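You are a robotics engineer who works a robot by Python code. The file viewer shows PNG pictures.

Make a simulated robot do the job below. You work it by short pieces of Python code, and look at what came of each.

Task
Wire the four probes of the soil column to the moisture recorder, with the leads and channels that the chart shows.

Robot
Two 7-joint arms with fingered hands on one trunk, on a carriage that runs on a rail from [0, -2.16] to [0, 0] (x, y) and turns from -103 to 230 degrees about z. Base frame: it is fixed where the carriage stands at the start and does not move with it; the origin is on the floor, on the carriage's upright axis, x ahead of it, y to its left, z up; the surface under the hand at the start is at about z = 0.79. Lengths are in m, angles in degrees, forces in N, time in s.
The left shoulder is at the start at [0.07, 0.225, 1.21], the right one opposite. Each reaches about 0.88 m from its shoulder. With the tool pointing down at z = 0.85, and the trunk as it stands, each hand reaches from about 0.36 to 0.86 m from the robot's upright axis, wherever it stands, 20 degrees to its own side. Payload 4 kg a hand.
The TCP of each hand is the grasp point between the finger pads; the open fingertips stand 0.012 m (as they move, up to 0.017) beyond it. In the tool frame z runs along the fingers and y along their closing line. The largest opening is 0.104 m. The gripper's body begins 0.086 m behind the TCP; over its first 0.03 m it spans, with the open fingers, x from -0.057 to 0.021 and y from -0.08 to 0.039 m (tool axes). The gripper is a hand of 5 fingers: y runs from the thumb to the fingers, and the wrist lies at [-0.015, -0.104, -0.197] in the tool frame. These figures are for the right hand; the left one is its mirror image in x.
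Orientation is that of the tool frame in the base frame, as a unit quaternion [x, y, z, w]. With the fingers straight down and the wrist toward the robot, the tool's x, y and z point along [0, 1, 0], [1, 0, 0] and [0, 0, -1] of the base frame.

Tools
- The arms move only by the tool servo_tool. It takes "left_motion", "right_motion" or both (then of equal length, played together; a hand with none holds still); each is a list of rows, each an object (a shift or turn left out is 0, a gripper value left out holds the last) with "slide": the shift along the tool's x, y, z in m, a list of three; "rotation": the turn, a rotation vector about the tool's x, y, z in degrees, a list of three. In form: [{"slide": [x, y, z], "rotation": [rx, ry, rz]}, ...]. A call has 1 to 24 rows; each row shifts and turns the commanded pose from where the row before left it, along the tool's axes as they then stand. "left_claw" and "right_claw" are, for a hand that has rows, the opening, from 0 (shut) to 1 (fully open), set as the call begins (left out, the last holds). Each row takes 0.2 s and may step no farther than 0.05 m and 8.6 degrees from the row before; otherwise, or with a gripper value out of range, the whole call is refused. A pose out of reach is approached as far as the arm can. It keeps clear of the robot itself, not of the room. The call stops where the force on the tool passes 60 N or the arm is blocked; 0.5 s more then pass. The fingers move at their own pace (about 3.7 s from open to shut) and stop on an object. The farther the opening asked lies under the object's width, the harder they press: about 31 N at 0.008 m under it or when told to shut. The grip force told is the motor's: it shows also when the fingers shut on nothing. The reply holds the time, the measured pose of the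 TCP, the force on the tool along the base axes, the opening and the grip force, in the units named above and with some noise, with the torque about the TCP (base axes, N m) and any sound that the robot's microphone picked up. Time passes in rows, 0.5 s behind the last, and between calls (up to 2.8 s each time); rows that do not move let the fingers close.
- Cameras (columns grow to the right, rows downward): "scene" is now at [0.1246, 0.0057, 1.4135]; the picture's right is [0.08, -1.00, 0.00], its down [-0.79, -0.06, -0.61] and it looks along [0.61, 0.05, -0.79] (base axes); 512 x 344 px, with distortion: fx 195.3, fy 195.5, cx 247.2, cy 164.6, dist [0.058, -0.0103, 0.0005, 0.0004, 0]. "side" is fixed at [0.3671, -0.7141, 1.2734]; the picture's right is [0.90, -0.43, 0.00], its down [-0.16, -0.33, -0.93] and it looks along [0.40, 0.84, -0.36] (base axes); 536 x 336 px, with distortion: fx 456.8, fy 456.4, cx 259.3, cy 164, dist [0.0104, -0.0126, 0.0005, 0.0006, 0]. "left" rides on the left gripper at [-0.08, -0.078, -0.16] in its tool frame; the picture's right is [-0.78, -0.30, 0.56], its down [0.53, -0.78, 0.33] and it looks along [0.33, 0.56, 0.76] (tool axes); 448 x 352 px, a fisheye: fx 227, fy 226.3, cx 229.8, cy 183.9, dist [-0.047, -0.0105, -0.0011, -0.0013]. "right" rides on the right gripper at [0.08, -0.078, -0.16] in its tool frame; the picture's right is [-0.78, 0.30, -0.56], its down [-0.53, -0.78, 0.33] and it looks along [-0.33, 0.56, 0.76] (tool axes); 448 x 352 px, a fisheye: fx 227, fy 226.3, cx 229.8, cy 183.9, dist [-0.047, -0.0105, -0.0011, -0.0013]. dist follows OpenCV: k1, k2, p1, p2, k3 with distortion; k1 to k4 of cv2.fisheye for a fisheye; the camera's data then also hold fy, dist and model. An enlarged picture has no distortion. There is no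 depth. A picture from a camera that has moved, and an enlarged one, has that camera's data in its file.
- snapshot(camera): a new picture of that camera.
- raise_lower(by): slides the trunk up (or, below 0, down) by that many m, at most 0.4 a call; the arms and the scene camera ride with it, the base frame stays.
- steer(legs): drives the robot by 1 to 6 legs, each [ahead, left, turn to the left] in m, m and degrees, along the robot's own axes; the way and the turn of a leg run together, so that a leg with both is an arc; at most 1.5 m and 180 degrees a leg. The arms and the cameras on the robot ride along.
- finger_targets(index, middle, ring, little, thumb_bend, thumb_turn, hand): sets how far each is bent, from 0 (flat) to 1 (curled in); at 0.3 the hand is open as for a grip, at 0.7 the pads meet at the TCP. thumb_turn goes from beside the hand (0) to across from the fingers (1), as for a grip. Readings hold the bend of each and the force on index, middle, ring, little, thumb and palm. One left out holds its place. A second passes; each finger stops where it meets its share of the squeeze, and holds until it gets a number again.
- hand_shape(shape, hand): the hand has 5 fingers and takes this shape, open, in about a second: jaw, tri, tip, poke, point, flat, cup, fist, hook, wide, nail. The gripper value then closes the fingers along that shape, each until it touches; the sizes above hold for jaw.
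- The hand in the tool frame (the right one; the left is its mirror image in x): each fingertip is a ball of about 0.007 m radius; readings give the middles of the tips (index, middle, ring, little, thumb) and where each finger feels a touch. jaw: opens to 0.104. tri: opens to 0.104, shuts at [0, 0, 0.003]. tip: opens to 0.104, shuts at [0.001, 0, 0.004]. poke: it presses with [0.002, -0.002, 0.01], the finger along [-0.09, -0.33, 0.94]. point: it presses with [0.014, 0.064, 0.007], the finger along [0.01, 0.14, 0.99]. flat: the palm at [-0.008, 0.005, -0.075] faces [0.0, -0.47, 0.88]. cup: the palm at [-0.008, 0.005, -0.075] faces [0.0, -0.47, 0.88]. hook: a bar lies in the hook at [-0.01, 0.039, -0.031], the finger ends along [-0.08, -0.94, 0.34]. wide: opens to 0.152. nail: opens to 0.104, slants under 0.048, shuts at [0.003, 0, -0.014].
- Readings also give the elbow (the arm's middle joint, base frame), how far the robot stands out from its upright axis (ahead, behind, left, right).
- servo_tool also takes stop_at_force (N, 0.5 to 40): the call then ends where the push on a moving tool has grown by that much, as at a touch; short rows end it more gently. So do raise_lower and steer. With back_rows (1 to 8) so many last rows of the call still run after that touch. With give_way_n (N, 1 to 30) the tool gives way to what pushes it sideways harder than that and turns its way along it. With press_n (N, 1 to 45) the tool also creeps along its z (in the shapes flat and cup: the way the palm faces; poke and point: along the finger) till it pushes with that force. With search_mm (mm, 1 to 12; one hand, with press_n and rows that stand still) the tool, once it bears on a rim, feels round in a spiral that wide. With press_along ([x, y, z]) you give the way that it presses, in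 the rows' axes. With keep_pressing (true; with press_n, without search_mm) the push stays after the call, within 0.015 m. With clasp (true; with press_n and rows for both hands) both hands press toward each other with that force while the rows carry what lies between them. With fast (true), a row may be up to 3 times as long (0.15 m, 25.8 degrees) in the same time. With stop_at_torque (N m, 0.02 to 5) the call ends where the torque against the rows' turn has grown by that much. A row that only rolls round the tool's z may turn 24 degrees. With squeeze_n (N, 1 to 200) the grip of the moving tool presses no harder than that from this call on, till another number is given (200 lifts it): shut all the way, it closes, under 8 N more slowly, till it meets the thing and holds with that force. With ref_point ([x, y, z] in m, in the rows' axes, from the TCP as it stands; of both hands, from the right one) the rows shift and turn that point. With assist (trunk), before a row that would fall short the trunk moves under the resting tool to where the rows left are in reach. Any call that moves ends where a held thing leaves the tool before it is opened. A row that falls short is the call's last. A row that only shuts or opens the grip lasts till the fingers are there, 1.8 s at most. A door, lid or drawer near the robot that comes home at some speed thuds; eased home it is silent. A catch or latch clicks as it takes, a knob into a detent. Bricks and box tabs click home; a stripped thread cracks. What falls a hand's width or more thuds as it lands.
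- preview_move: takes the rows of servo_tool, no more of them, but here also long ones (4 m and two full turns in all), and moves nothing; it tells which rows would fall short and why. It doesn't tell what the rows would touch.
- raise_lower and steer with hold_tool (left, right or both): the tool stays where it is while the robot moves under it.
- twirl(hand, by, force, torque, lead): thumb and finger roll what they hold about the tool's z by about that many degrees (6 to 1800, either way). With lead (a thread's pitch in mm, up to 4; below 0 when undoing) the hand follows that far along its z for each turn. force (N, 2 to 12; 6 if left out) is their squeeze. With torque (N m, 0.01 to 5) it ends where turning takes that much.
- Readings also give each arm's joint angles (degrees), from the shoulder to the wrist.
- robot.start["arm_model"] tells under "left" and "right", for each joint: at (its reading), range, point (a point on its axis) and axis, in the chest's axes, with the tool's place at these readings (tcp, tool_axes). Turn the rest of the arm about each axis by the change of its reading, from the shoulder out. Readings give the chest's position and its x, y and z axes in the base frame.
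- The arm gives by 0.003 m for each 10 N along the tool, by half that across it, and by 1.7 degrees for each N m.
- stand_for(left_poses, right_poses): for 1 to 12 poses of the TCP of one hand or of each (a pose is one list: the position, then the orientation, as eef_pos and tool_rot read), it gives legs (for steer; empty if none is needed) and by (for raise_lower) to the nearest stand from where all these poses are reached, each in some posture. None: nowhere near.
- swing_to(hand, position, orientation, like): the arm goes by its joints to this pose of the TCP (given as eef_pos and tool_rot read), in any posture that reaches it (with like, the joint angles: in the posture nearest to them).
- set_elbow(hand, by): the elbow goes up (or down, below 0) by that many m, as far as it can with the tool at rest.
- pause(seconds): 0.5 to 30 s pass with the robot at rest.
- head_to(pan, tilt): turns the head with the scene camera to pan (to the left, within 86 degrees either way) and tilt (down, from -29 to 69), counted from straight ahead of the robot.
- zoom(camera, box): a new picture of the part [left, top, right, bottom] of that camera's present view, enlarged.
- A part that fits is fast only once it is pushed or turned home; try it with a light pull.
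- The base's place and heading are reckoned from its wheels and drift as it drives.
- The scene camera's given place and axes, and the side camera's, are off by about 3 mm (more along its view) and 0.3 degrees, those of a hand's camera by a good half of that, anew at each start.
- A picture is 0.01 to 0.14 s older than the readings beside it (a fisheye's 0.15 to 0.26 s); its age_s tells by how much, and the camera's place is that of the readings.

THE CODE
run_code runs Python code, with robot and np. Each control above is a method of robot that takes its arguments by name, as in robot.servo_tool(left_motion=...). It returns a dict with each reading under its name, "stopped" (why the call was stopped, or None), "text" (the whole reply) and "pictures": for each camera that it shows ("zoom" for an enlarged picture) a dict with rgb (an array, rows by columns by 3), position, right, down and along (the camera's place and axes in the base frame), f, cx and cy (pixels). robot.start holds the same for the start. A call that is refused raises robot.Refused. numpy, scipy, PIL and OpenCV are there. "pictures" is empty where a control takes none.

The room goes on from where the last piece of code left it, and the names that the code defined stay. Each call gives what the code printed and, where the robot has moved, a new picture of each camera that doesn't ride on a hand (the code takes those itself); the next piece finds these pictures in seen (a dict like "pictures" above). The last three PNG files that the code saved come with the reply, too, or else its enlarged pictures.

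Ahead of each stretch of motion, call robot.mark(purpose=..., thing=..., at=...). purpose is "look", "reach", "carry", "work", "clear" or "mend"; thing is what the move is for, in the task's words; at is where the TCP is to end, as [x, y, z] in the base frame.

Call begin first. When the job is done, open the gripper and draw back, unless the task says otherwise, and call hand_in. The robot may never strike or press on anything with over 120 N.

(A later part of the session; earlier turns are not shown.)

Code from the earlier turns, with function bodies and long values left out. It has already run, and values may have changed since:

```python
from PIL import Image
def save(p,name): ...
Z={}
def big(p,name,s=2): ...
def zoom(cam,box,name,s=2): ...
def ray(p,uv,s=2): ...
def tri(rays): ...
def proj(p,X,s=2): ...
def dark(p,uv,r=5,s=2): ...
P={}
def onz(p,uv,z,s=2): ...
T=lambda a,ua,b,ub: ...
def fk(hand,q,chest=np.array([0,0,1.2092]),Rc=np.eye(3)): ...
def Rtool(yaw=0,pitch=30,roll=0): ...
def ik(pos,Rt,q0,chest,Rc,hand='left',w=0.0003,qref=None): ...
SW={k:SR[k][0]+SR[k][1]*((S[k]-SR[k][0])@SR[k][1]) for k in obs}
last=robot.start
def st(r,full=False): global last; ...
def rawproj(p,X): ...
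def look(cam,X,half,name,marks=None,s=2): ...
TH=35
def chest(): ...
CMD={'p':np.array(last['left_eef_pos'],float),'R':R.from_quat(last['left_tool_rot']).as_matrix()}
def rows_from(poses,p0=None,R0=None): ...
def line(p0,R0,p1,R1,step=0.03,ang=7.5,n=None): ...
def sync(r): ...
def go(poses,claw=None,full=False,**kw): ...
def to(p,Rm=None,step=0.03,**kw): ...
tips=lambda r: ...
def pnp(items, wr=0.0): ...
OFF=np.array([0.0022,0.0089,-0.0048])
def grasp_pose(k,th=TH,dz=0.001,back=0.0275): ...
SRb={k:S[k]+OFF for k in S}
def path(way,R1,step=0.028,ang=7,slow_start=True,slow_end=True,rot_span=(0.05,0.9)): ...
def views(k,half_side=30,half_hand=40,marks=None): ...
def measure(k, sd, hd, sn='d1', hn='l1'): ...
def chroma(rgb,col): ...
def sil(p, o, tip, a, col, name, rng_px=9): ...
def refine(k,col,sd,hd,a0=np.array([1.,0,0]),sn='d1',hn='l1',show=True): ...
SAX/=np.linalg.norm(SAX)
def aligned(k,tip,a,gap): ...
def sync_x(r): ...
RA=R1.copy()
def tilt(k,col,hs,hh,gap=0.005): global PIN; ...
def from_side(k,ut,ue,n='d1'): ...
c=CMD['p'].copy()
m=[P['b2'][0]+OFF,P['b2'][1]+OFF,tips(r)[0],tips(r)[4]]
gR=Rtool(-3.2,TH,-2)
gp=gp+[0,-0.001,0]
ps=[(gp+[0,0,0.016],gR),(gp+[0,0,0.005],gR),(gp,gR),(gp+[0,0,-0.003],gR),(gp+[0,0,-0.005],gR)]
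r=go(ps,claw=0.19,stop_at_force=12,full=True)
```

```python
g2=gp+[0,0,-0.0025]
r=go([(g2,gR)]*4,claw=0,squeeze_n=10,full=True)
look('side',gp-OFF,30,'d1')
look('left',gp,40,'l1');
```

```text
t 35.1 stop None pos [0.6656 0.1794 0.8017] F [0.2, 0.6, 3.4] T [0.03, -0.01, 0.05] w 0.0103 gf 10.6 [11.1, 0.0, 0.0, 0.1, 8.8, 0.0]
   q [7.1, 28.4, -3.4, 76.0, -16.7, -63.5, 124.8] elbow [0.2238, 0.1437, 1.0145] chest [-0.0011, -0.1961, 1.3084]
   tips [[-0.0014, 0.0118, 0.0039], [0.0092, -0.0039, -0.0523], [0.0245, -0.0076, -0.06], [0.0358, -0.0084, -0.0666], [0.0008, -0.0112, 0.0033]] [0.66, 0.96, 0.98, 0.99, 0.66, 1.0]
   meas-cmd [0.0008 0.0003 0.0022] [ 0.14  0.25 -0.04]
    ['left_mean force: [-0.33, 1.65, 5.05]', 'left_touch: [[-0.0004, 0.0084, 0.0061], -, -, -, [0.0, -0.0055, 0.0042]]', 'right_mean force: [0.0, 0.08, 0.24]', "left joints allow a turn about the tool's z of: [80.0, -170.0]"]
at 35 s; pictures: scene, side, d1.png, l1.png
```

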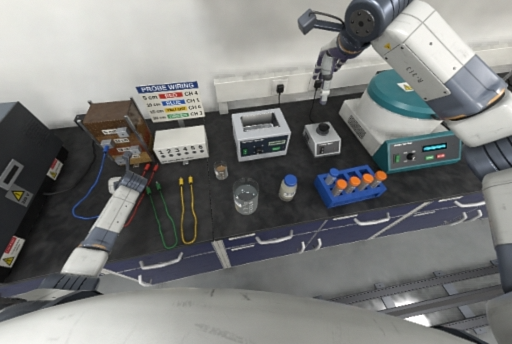

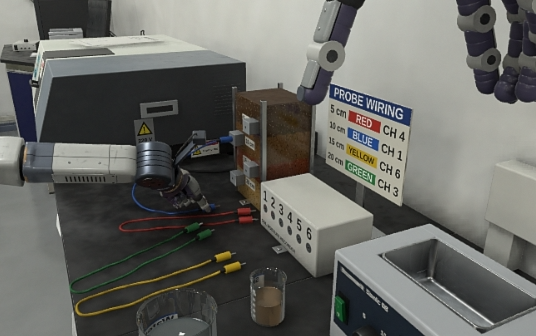

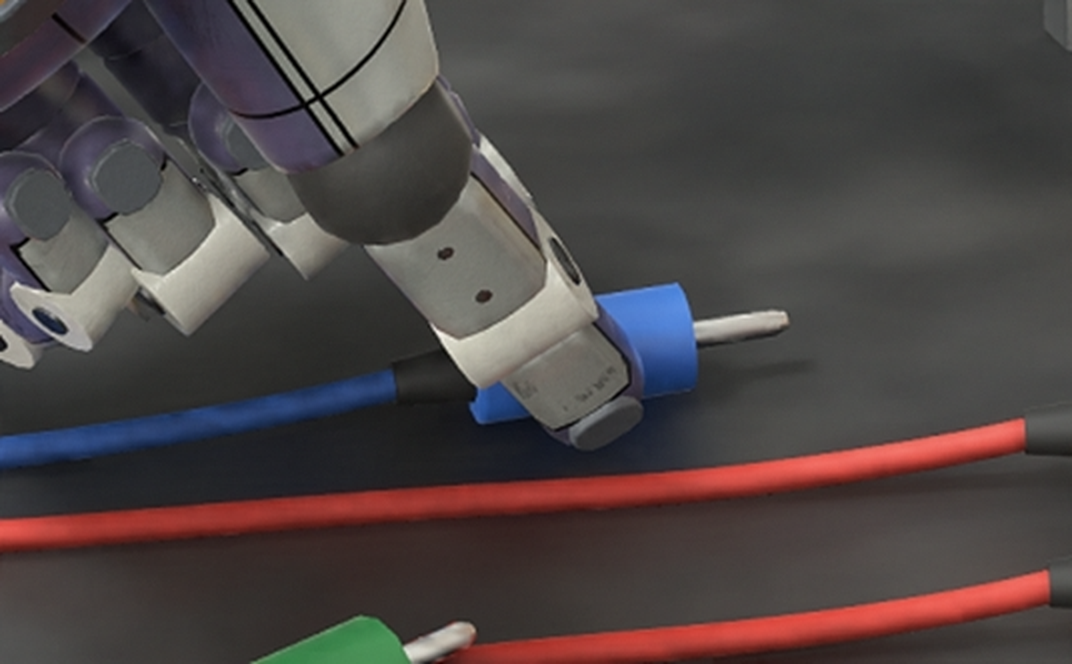

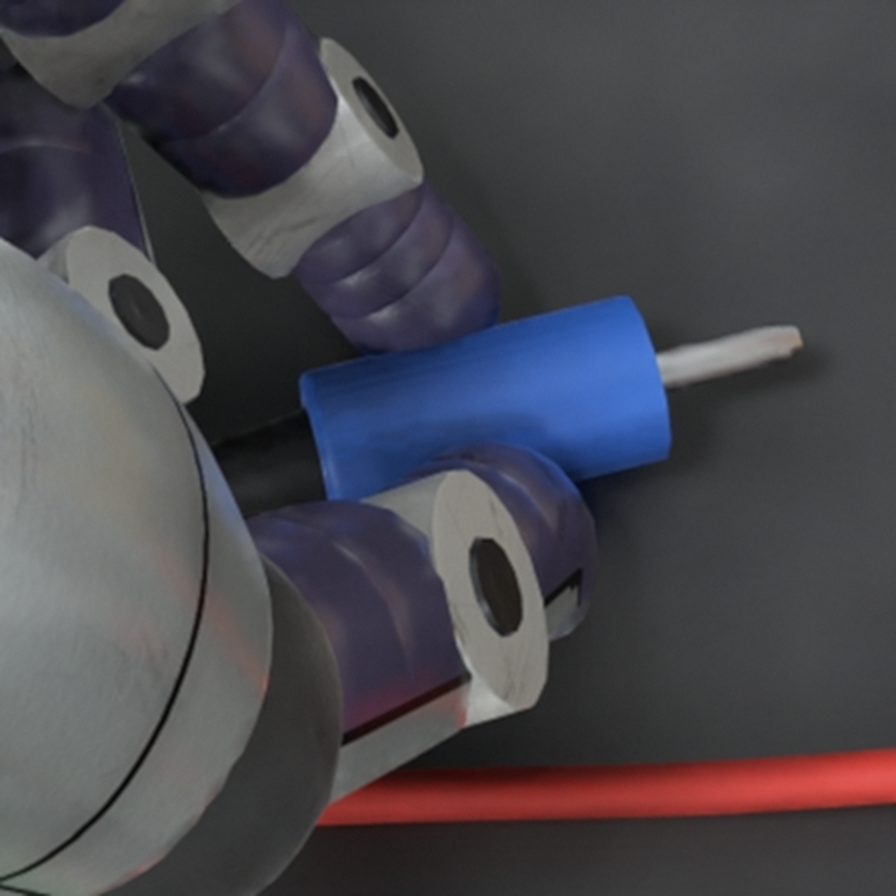

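```python
TIP0=np.array([-0.0205,0.001,0.0222])
Ri=Rtool(0.2,TH,0); pre=SRb['c1']-[0.007,0,0]-Ri@TIP0
robot.mark(purpose='carry',thing='blue lead plug to channel 1',at=[float(x) for x in pre])
p0=CMD['p'].copy()
r=go(path([p0+[0,0,0.022],[0.688,0.145,0.852],[0.699,0.085,0.852],pre],Ri),full=True)
views('c1',marks=[SRb['c1'],CMD['p']+Ri@TIP0])
```

```text
t 37.3 stop None pos [0.7093 0.0476 0.8475] F [0.3, 0.0, 0.1] T [0.01, -0.03, 0.0] w 0.0099 gf 4.5 [3.6, 0.0, 0.1, 0.0, 3.7, 0.0]
   q [21.8, 17.0, -13.3, 72.7, -27.4, -79.5, 128.5] elbow [0.2847, 0.0598, 1.0148] chest [-0.0001, -0.1967, 1.3094]
   tips [[-0.0014, 0.0118, 0.0039], [0.0089, -0.0028, -0.0575], [0.0246, -0.0041, -0.0639], [0.0369, -0.0059, -0.0687], [-0.0004, -0.012, 0.0028]] [0.65, 1.0, 1.0, 1.0, 0.67, 1.0]
   meas-cmd [0.0003 0.0005 0.0004] [-0.11  0.09 -0.23]
    ['left_touch: [[-0.0007, 0.0072, 0.005], -, -, -, [0.0006, -0.0054, 0.0049]]', "left joints allow a turn about the tool's z of: [360.0, -180.0]"]
at 37 s; pictures: scene, side, d1.png, l1.png
```

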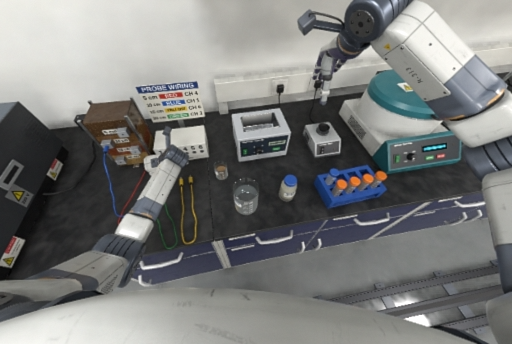

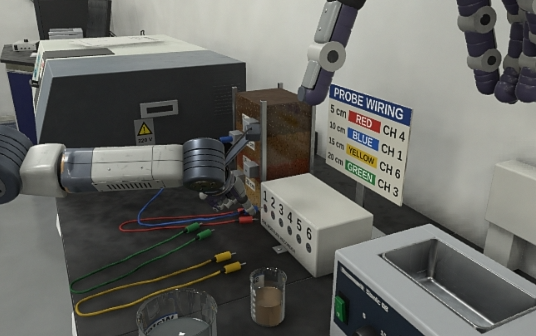

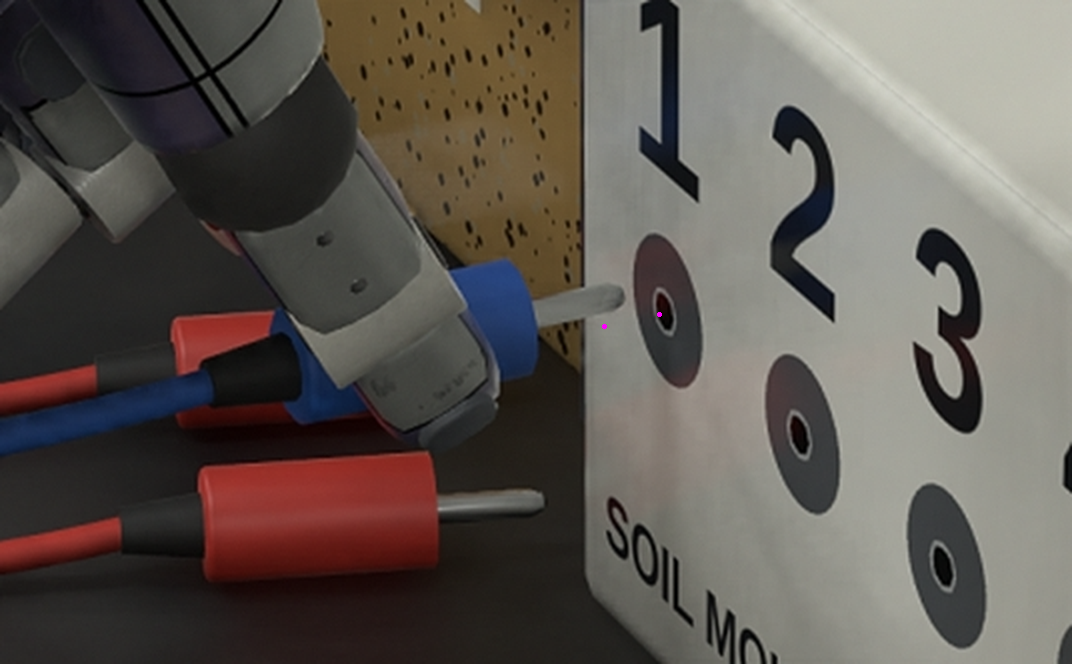

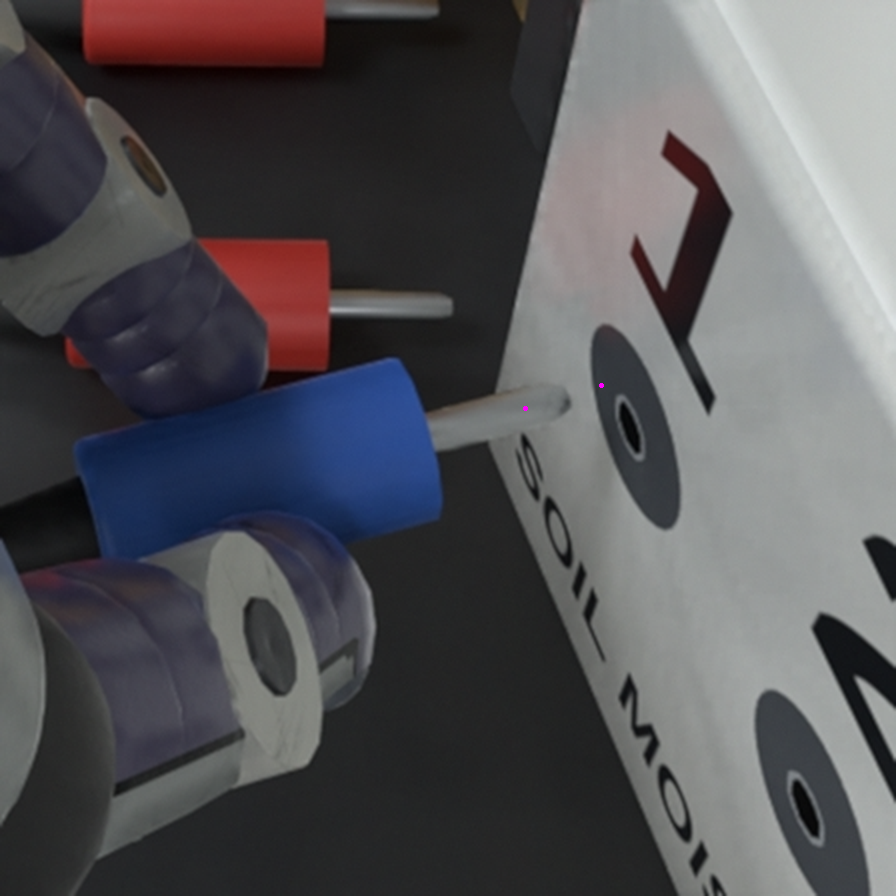

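```python
x,a=refine('c1','b',dict(hole=(665,311),tip=(625,294)),dict(hole=(631,427),tip=(571,399)),a0=np.array([1,0,0.07]))
```

```text
tip-hole mm [-3.47  3.5   1.33] res [-0.34  0.14 -0.05] yaw -1.95 pitch up 0.49 rad 0.00687 n [20, 45] med 0.047
tip in tool [-0.0242  0.0045  0.0231]
at 37 s; pictures: fit.png
```

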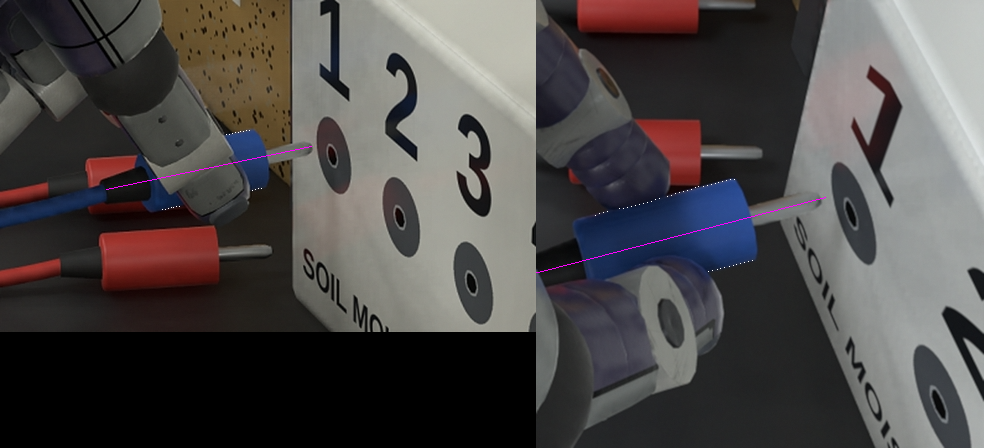

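```python
p1,R1=aligned('c1',x,a,0.002)
robot.mark(purpose='work',thing='blue lead plug into channel 1',at=[float(v) for v in p1+SAX*0.0145])
r=go(line(CMD['p'],CMD['R'],p1,R1,n=2))
views('c1')
```

```text
t 38.2 stop None pos [0.7113 0.0425 0.8488] F [-0.5, 0.2, -1.0] T [0.0, 0.05, -0.02] w 0.0099 gf 4.3 [3.6, 0.0, 0.0, 0.0, 3.5, 0.0]
   q [23.6, 15.6, -13.3, 70.3, -28.5, -81.4, 129.5] elbow [0.2959, 0.0444, 1.0161] chest [-0.0002, -0.1966, 1.3094]
   meas-cmd [0.0006 0.0002 0.0028] [ 0.1   0.33 -0.06]
    ['left_touch: [[-0.0001, 0.0076, 0.0045], -, -, -, [0.001, -0.0061, 0.0048]]', "left joints allow a turn about the tool's z of: [360.0, -170.0]"]
at 38 s; pictures: scene, side, d1.png, l1.png
```

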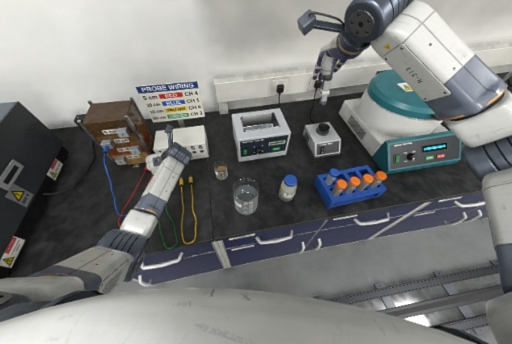

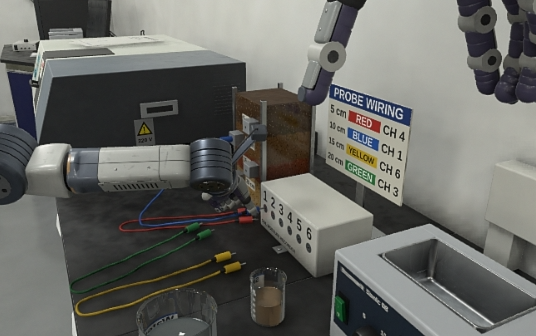

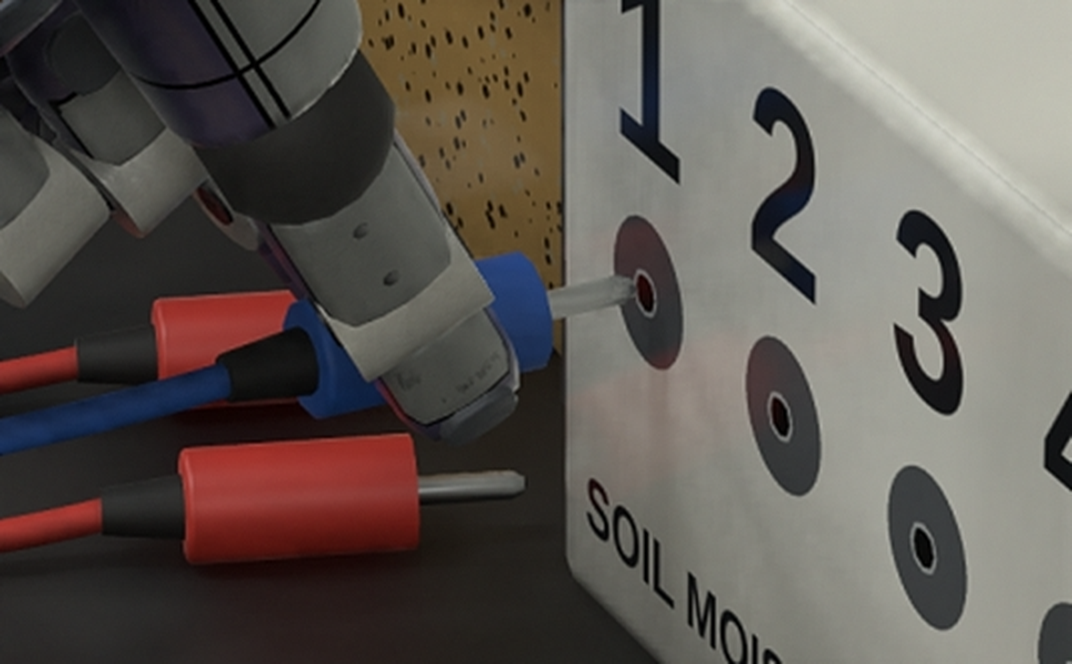

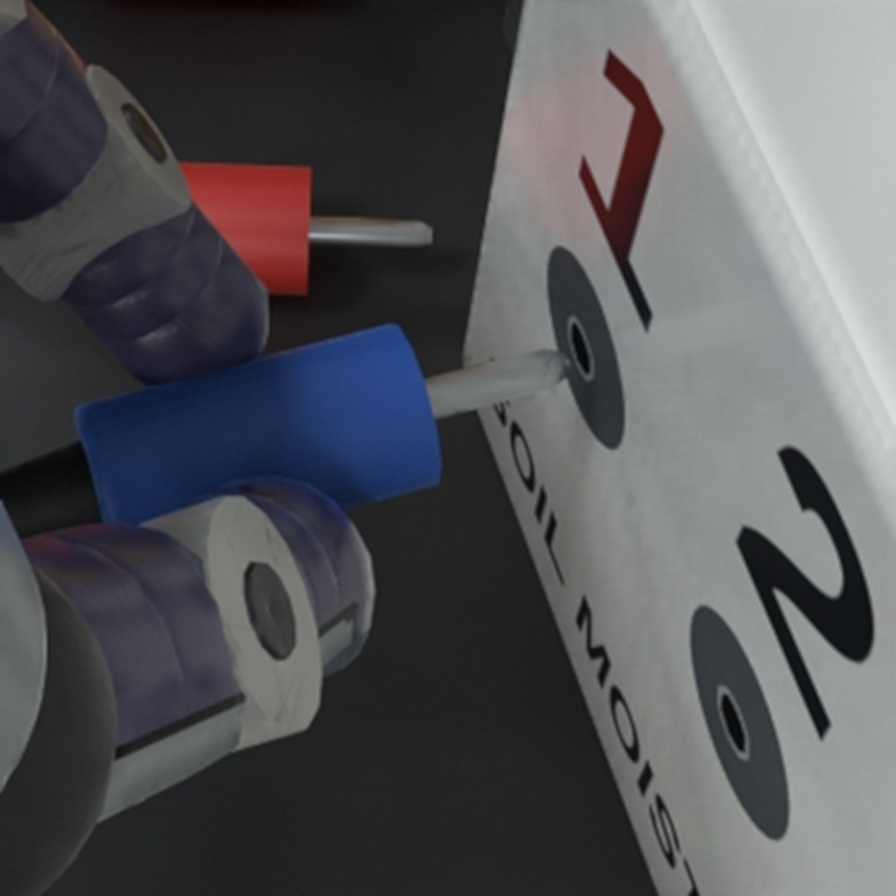

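```python
x,a=refine('c1','b',dict(hole=(646,292),tip=(636,287)),dict(hole=(581,348),tip=(571,364)))
views('c1')
```

```text
tip-hole mm [-2.14 -1.97  2.03] res [ 0.16 -0.07  0.01] yaw 0.57 pitch up -0.64 rad 0.00687 n [19, 45] med 0.044
tip in tool [-0.0251  0.0025  0.0213]
at 38 s; pictures: fit.png, d1.png, l1.png
```

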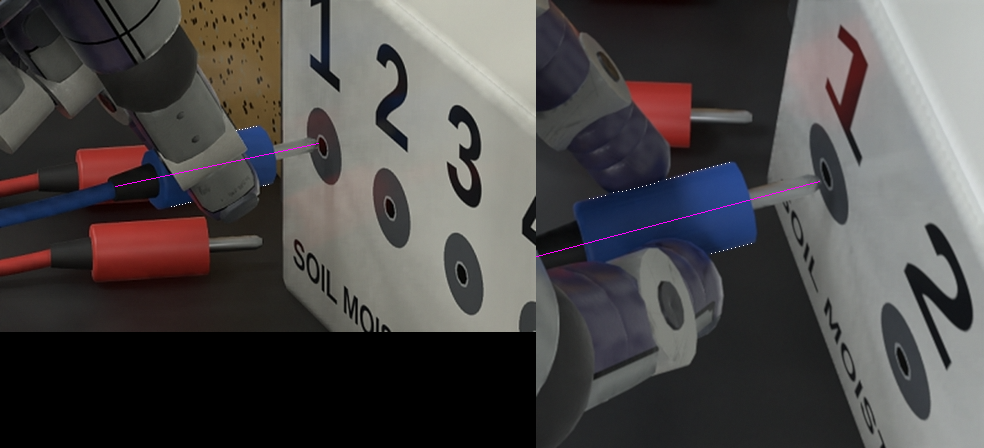

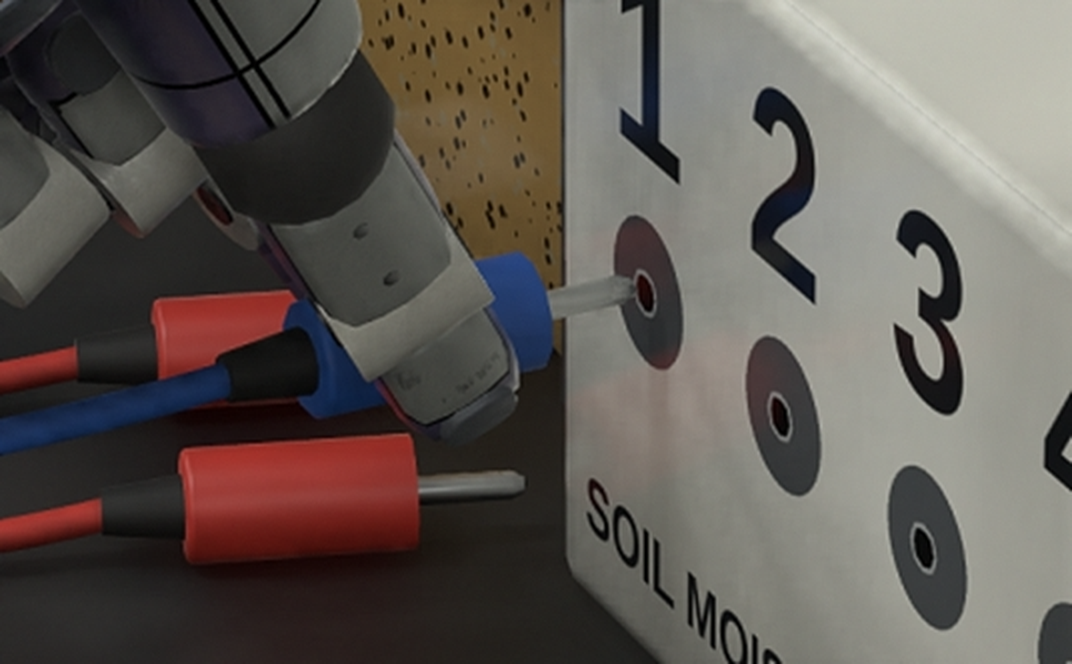

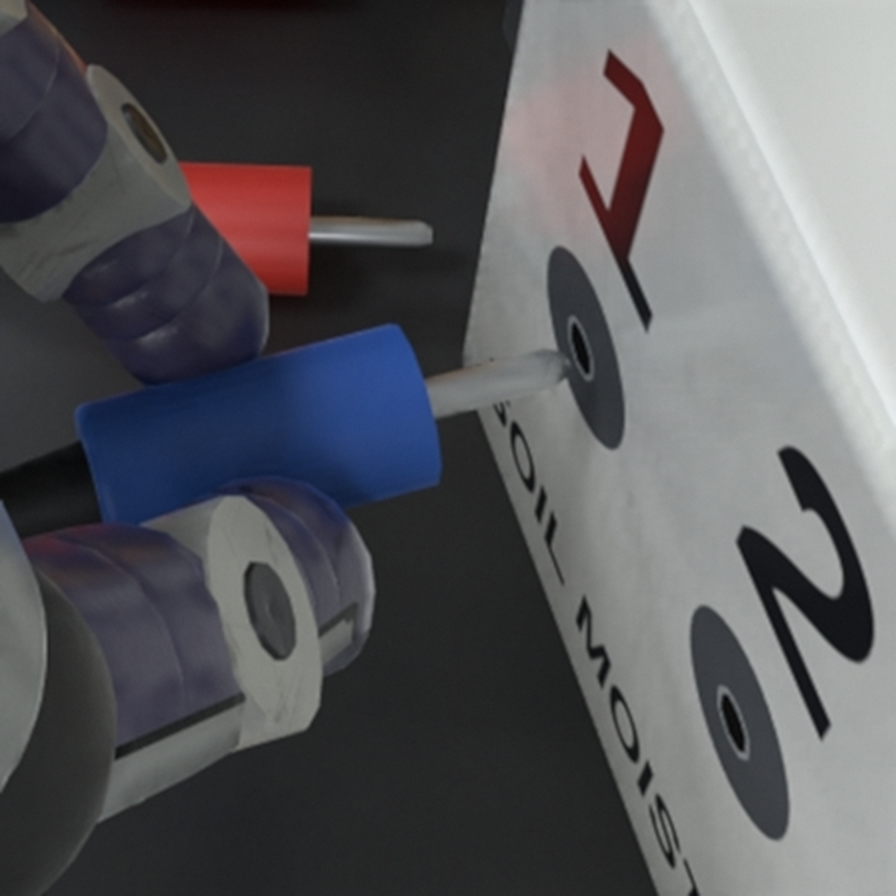

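```python
r=go([(CMD['p']+[0.0008,0.0018,-0.002],CMD['R'])])
views('c1')
```

```text
t 38.6 stop None pos [0.7134 0.0459 0.8452] F [-0.1, -0.3, -0.6] T [-0.01, -0.03, 0.02] w 0.0099 gf 4.1 [3.6, 0.0, 0.0, 0.0, 3.8, 0.0]
   q [23.6, 15.8, -13.2, 70.0, -28.4, -80.9, 129.5] elbow [0.2947, 0.0497, 1.0159] chest [-0.0001, -0.1966, 1.3094]
   meas-cmd [0.0019 0.0018 0.0012] [-0.    0.32 -0.1 ]
    ['left_touch: [[-0.0004, 0.0066, 0.005], -, -, -, [0.0008, -0.0071, 0.0043]]', "left joints allow a turn about the tool's z of: [360.0, -170.0]"]
at 39 s; pictures: scene, side, d1.png, l1.png
```

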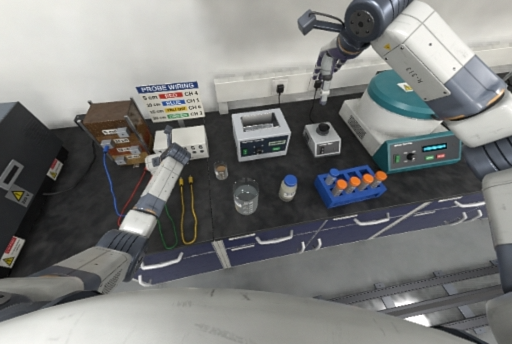

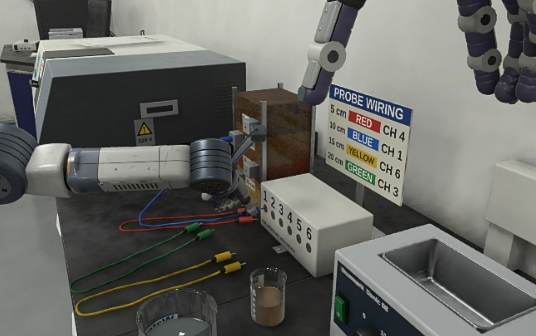

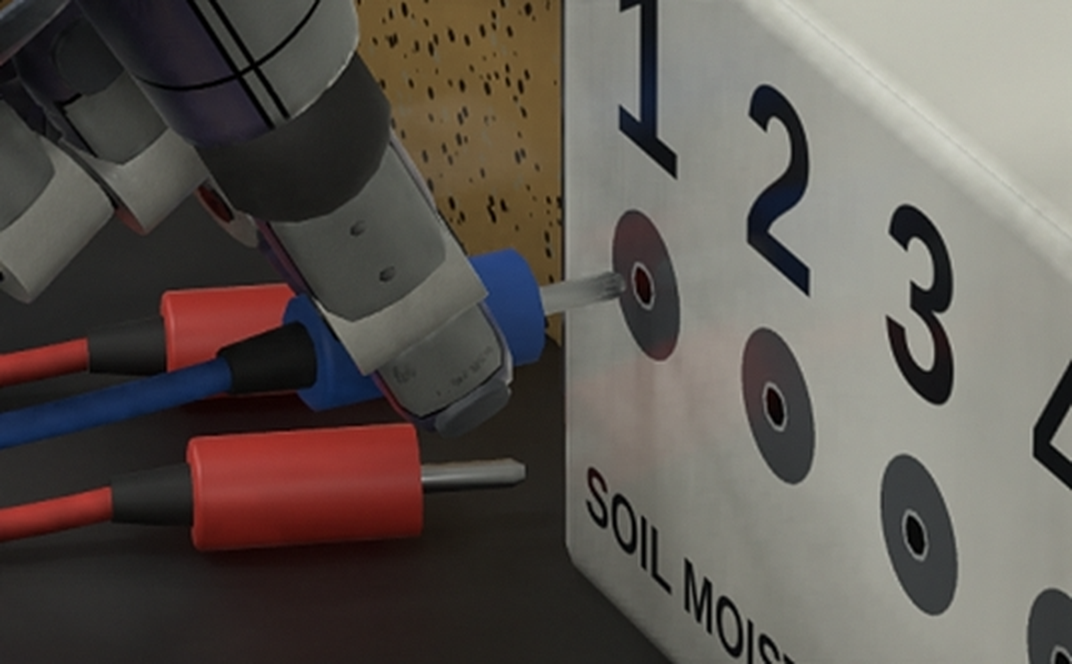

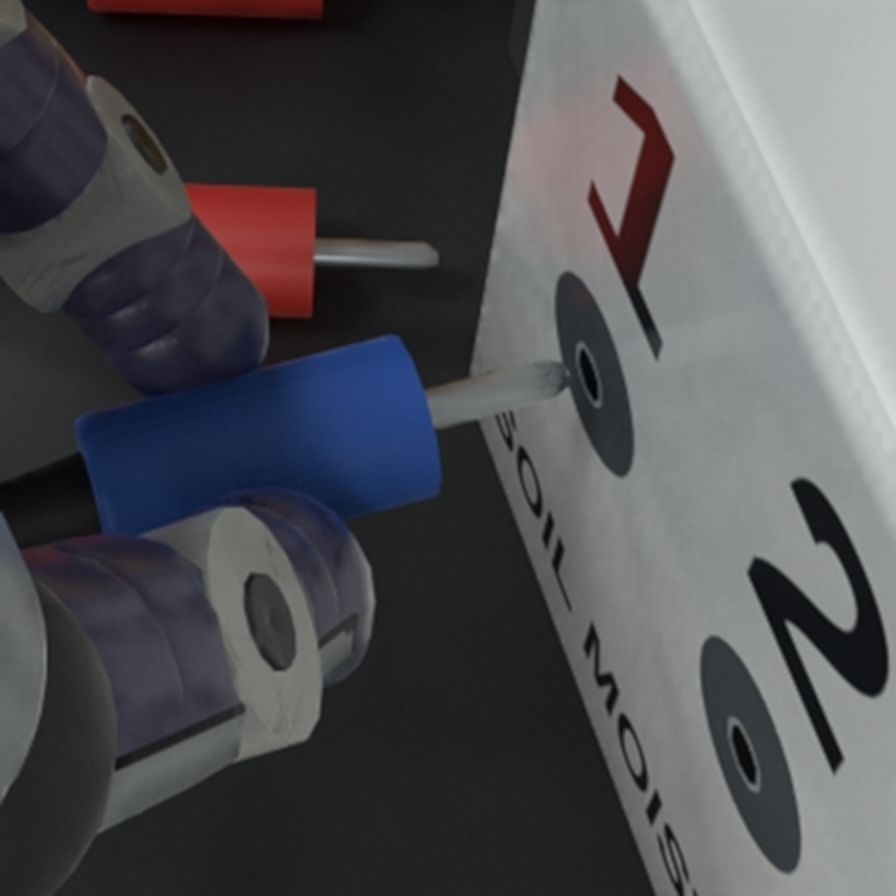

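```python
def norm_uv(p,uv,s=2): return (((uv[0]+.5)/s-.5-p['cx'])/p['f'],((uv[1]+.5)/s-.5-p['cy'])/p['f'])
def px_uv(p,n,s=2): return ((n[0]*p['f']+p['cx']+.5)*s-.5,(n[1]*p['f']+p['cy']+.5)*s-.5)
def crop2(cs,ch,name='crop.png',w=110,k=4):
    W=Image.new('RGB',(2*w*k,w*k)); 
    for i,(n,c) in enumerate((('d1',cs),('l1',ch))):
        im=Image.open(n+'.png'); x0=int(c[0])-w//2-15; y0=int(c[1])-w//2
        W.paste(im.crop((x0,y0,x0+w,y0+w)).resize((w*k,w*k),Image.BICUBIC),(i*w*k,0)); print(n,'crop origin',x0,y0,'scale',k)
    W.save(name)
views('c1'); print(proj(Z['d1'],SW['c1']))
```

```text
[641.6213 284.2612]
at 39 s; pictures: d1.png, l1.png
```

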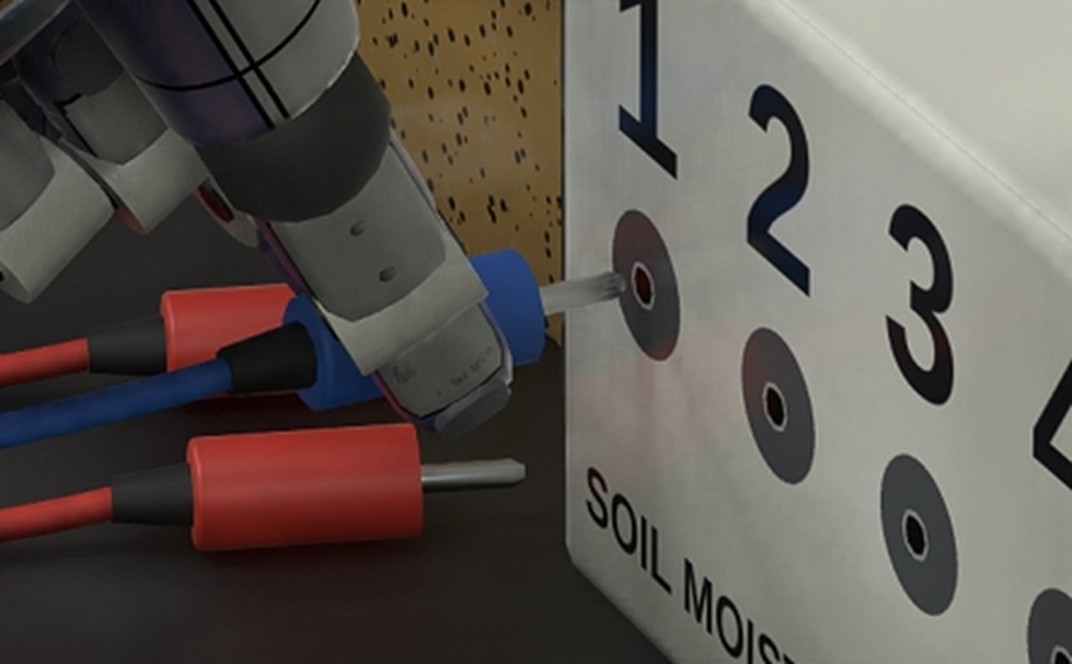

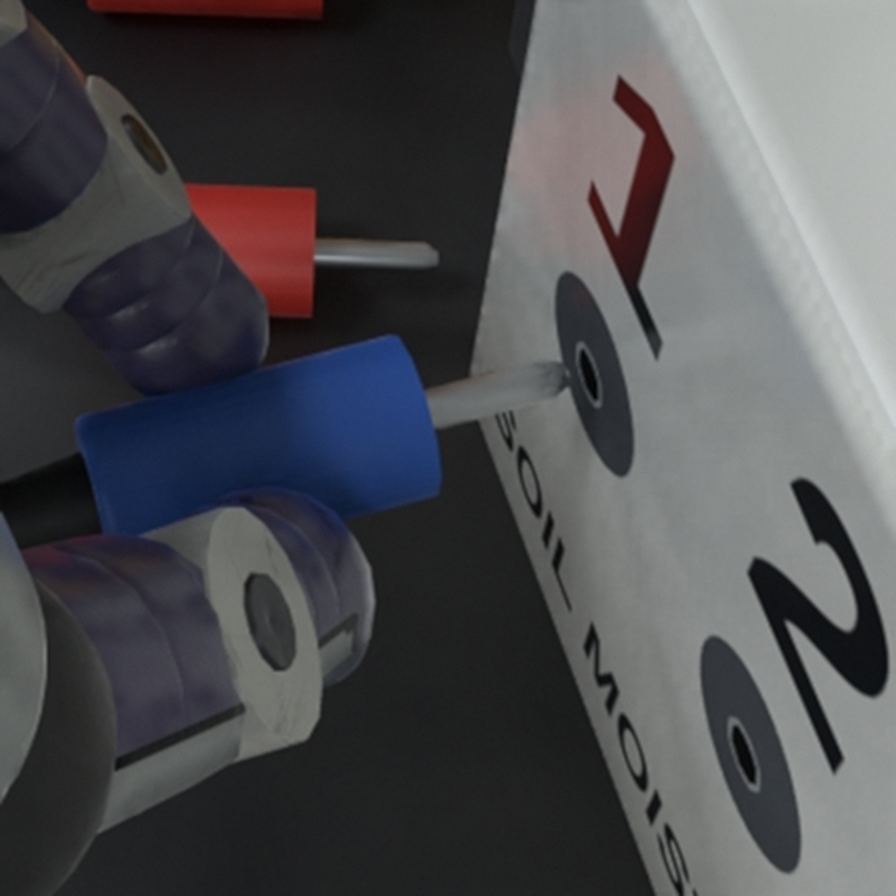

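```python
x,a=refine('c1','b',dict(hole=(643,285),tip=(626,284)),dict(hole=(589,374),tip=(571,375)),show=False)
```

```text
tip-hole mm [-2.    0.33  0.47] res [ 0.22 -0.1   0.02] yaw 1.04 pitch up -1.08 rad 0.00685 n [19, 44] med 0.036
tip in tool [-0.0249  0.0031  0.0206]
at 39 s; pictures: none, as the robot has not moved
```

```python
p1=CMD['p']+[0,-0.0003,-0.0005]; R1=CMD['R']
r=go([(p1+SAX*d,R1) for d in (0.001,0.0035,0.006,0.0085)],stop_at_force=4)
if not r['stopped']:
    r=go([(p1+SAX*0.009+[0,0,-0.001],R1)]*2,claw=0,squeeze_n=200,full=True)
views('c1')
```

```text
t 39.9 stop None pos [0.7204 0.0439 0.8449] F [-3.6, -0.6, 0.5] T [-0.02, 0.02, 0.0] w 0.0099 gf 7.7 [4.2, 0.0, 0.0, 0.0, 4.6, 0.1]
   q [25.0, 15.5, -13.2, 67.5, -28.5, -79.9, 129.7] elbow [0.3019, 0.0425, 1.0176] chest [-0.0014, -0.196, 1.3091]
   meas-cmd [0.0004 0.     0.0014] [-0.01  0.43 -0.09]
    ['left_touch: [[-0.0006, 0.0079, 0.0046], -, -, -, [0.0011, -0.0058, 0.0054]]', "left joints allow a turn about the tool's z of: [360.0, -160.0]"]
t 40.7 stop None pos [0.7207 0.0437 0.8452] F [-2.4, -0.4, -0.3] T [-0.01, 0.0, 0.0] w 0.008 gf 31.3 [26.0, 0.1, 0.1, 0.1, 26.4, 0.0]
   q [25.0, 15.4, -13.2, 67.5, -28.6, -79.9, 129.8] elbow [0.3002, 0.0446, 1.0199] chest [-0.0014, -0.196, 1.3091]
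   tips [[-0.0014, 0.0118, 0.0039], [0.0094, -0.0025, -0.0579], [0.0253, -0.0044, -0.0644], [0.0371, -0.0065, -0.0695], [-0.0004, -0.0094, 0.0023]] [0.66, 1.0, 1.0, 1.0, 0.68, 1.0]
   meas-cmd [ 0.0002 -0.0002  0.0027] [ 0.03  0.18 -0.2 ]
    ['left_touch: [[0.0008, 0.0079, 0.0046], -, -, -, [-0.0006, -0.0046, 0.0034]]', "left joints allow a turn about the tool's z of: [360.0, -160.0]"]
at 41 s; pictures: scene, side, d1.png, l1.png
```

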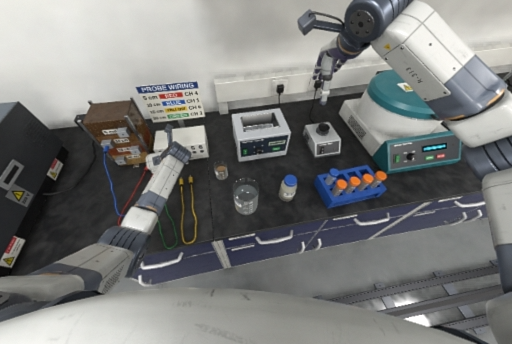

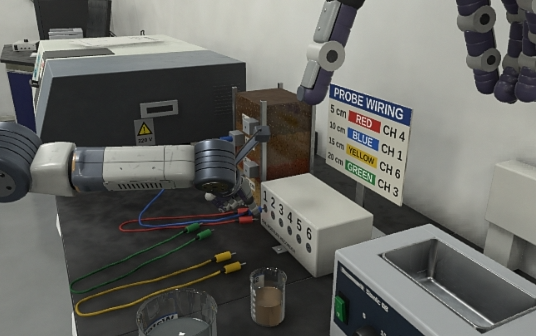

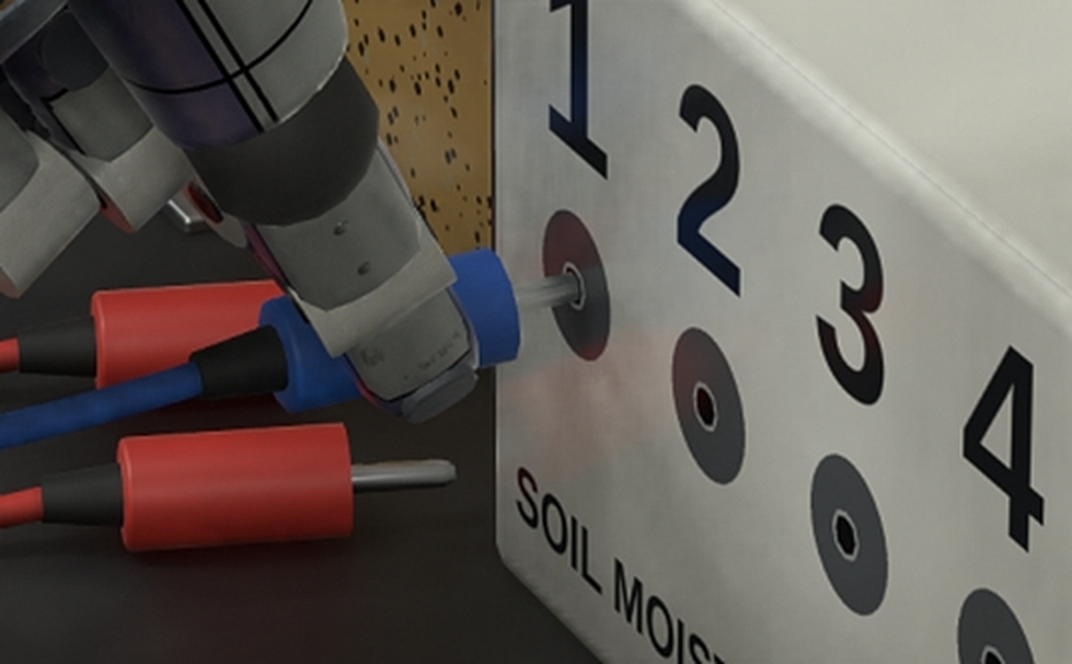

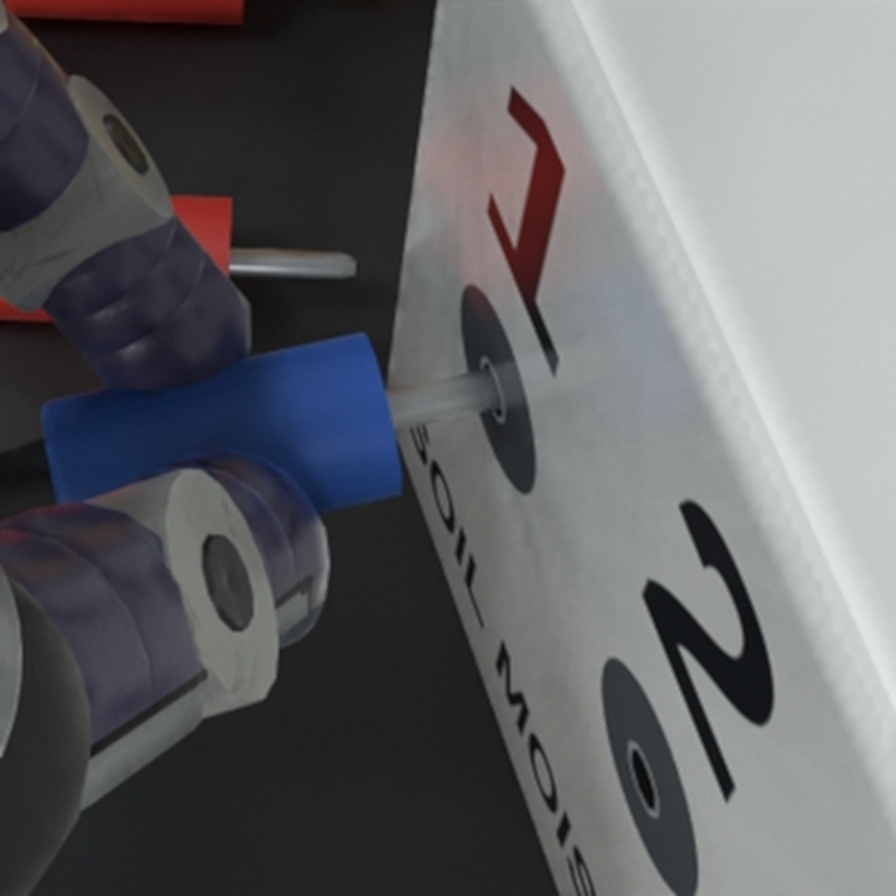

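```python
def press(steps=(0.005,0.004,0.003,0.003,0.002,0.002),ky=-0.12,fmax=19):
    F=np.array(last['left_ft_force']); R1=CMD['R']; snapped=False; c0=CMD['p'].copy()
    for d in steps:
        r=go([(CMD['p']+[d,ky*d+0.0003*F[1],0.0002*min(F[2],0)],R1)])
        F=np.array(r['left_ft_force']); t=np.array(r['left_fingertips']); sep=t[0,1]-t[4,1]; print('   sep',sep.round(4))
        if 'snap' in r['text']: snapped=True; break
        if F[0]<-fmax or abs(F[2])>6 or abs(F[1])>7 or sep<0.0178 or r['stopped']: break
    print('snapped',snapped,'moved',CMD['p']-c0); return snapped,CMD['p']-c0
ok,mv=press()
views('c1')
```

```text
t 41.4 stop None pos [0.7236 0.0446 0.8461] F [-4.5, 0.5, 0.4] T [-0.01, 0.02, 0.02] w 0.008 gf 31.6 [27.2, 0.0, 0.0, 0.0, 26.9, 0.1]
   q [25.8, 15.2, -13.3, 66.3, -28.7, -79.6, 129.8] elbow [0.3029, 0.0432, 1.0227] chest [-0.0016, -0.1961, 1.3091]
   meas-cmd [-0.0019  0.0014  0.0037] [ 0.03  0.43 -0.2 ]
    ['left_touch: [[-0.0002, 0.0077, 0.0036], -, -, -, [0.0012, -0.0037, 0.0036]]', "left joints allow a turn about the tool's z of: [360.0, -150.0]"]
   sep 0.0195
t 41.8 stop None pos [0.7243 0.0434 0.8454] F [-9.5, 0.7, 1.8] T [0.02, -0.01, 0.03] w 0.008 gf 31.4 [27.7, 0.0, 0.0, 0.1, 27.5, 0.0]
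   q [26.4, 15.1, -13.3, 65.3, -28.8, -79.5, 129.9] elbow [0.3059, 0.0417, 1.0229] chest [-0.0022, -0.196, 1.3083]
   meas-cmd [-0.0052  0.0006  0.003 ] [0.18 0.44 0.08]
    ['left_touch: [[0.0002, 0.009, 0.0036], -, -, -, [0.001, -0.0043, 0.0021]]', "left joints allow a turn about the tool's z of: [360.0, -130.0]"]
   sep 0.0196
t 42.5 stop None pos [0.7254 0.0451 0.8453] F [-16.8, -1.2, 3.3] T [0.0, 0.02, 0.08] w 0.0079 gf 31.4 [27.5, 0.1, 0.0, 0.1, 29.1, 0.1]
   q [26.8, 15.0, -13.3, 64.6, -28.8, -79.3, 129.9] elbow [0.3073, 0.0404, 1.0261] chest [-0.0023, -0.1966, 1.3097]
   meas-cmd [-0.0071  0.0024  0.0029] [0.25 0.55 0.23]
    ['left_touch: [[-0.0007, 0.0093, 0.0042], -, -, -, [0.0016, -0.004, 0.0021]]', "left joints allow a turn about the tool's z of: [360.0, -120.0]"]
   sep 0.0196
t 43.1 stop None pos [0.727  0.0436 0.8447] F [-17.2, -0.7, 4.8] T [-0.03, 0.08, 0.16] w 0.008 gf 30.4 [27.3, 0.0, 0.1, 0.1, 29.5, 0.0]
   q [27.2, 14.9, -13.3, 64.1, -28.8, -79.2, 129.9] elbow [0.31, 0.0398, 1.0258] chest [-0.0026, -0.1966, 1.3097]
   meas-cmd [-0.0085  0.0016  0.0023] [0.25 0.55 0.23]
    ['left_touch: [[-0.0004, 0.0088, 0.0035], -, -, -, [0.0031, -0.0047, 0.0028]]', "left joints allow a turn about the tool's z of: [360.0, -120.0]"]
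   sep 0.0198
t 43.5 stop None pos [0.7294 0.043  0.8457] F [-17.6, 0.8, 7.1] T [-0.01, 0.01, 0.18] w 0.0085 gf 30.5 [25.6, 0.0, 0.0, 0.0, 26.5, 0.1]
   q [27.7, 14.8, -13.3, 63.4, -28.9, -79.0, 129.9] elbow [0.3141, 0.0373, 1.0263] chest [-0.0032, -0.1959, 1.3102]
   meas-cmd [-0.0081  0.0015  0.0033] [0.22 0.55 0.34]
    ['left_touch: [[-0.0001, 0.0081, 0.0056], -, -, -, [0.006, -0.003, 0.0027]]', "left joints allow a turn about the tool's z of: [360.0, -120.0]"]
   sep 0.0183
snapped False moved [ 0.017  -0.0024 -0.0001]
at 43 s; pictures: scene, side, d1.png, l1.png
```

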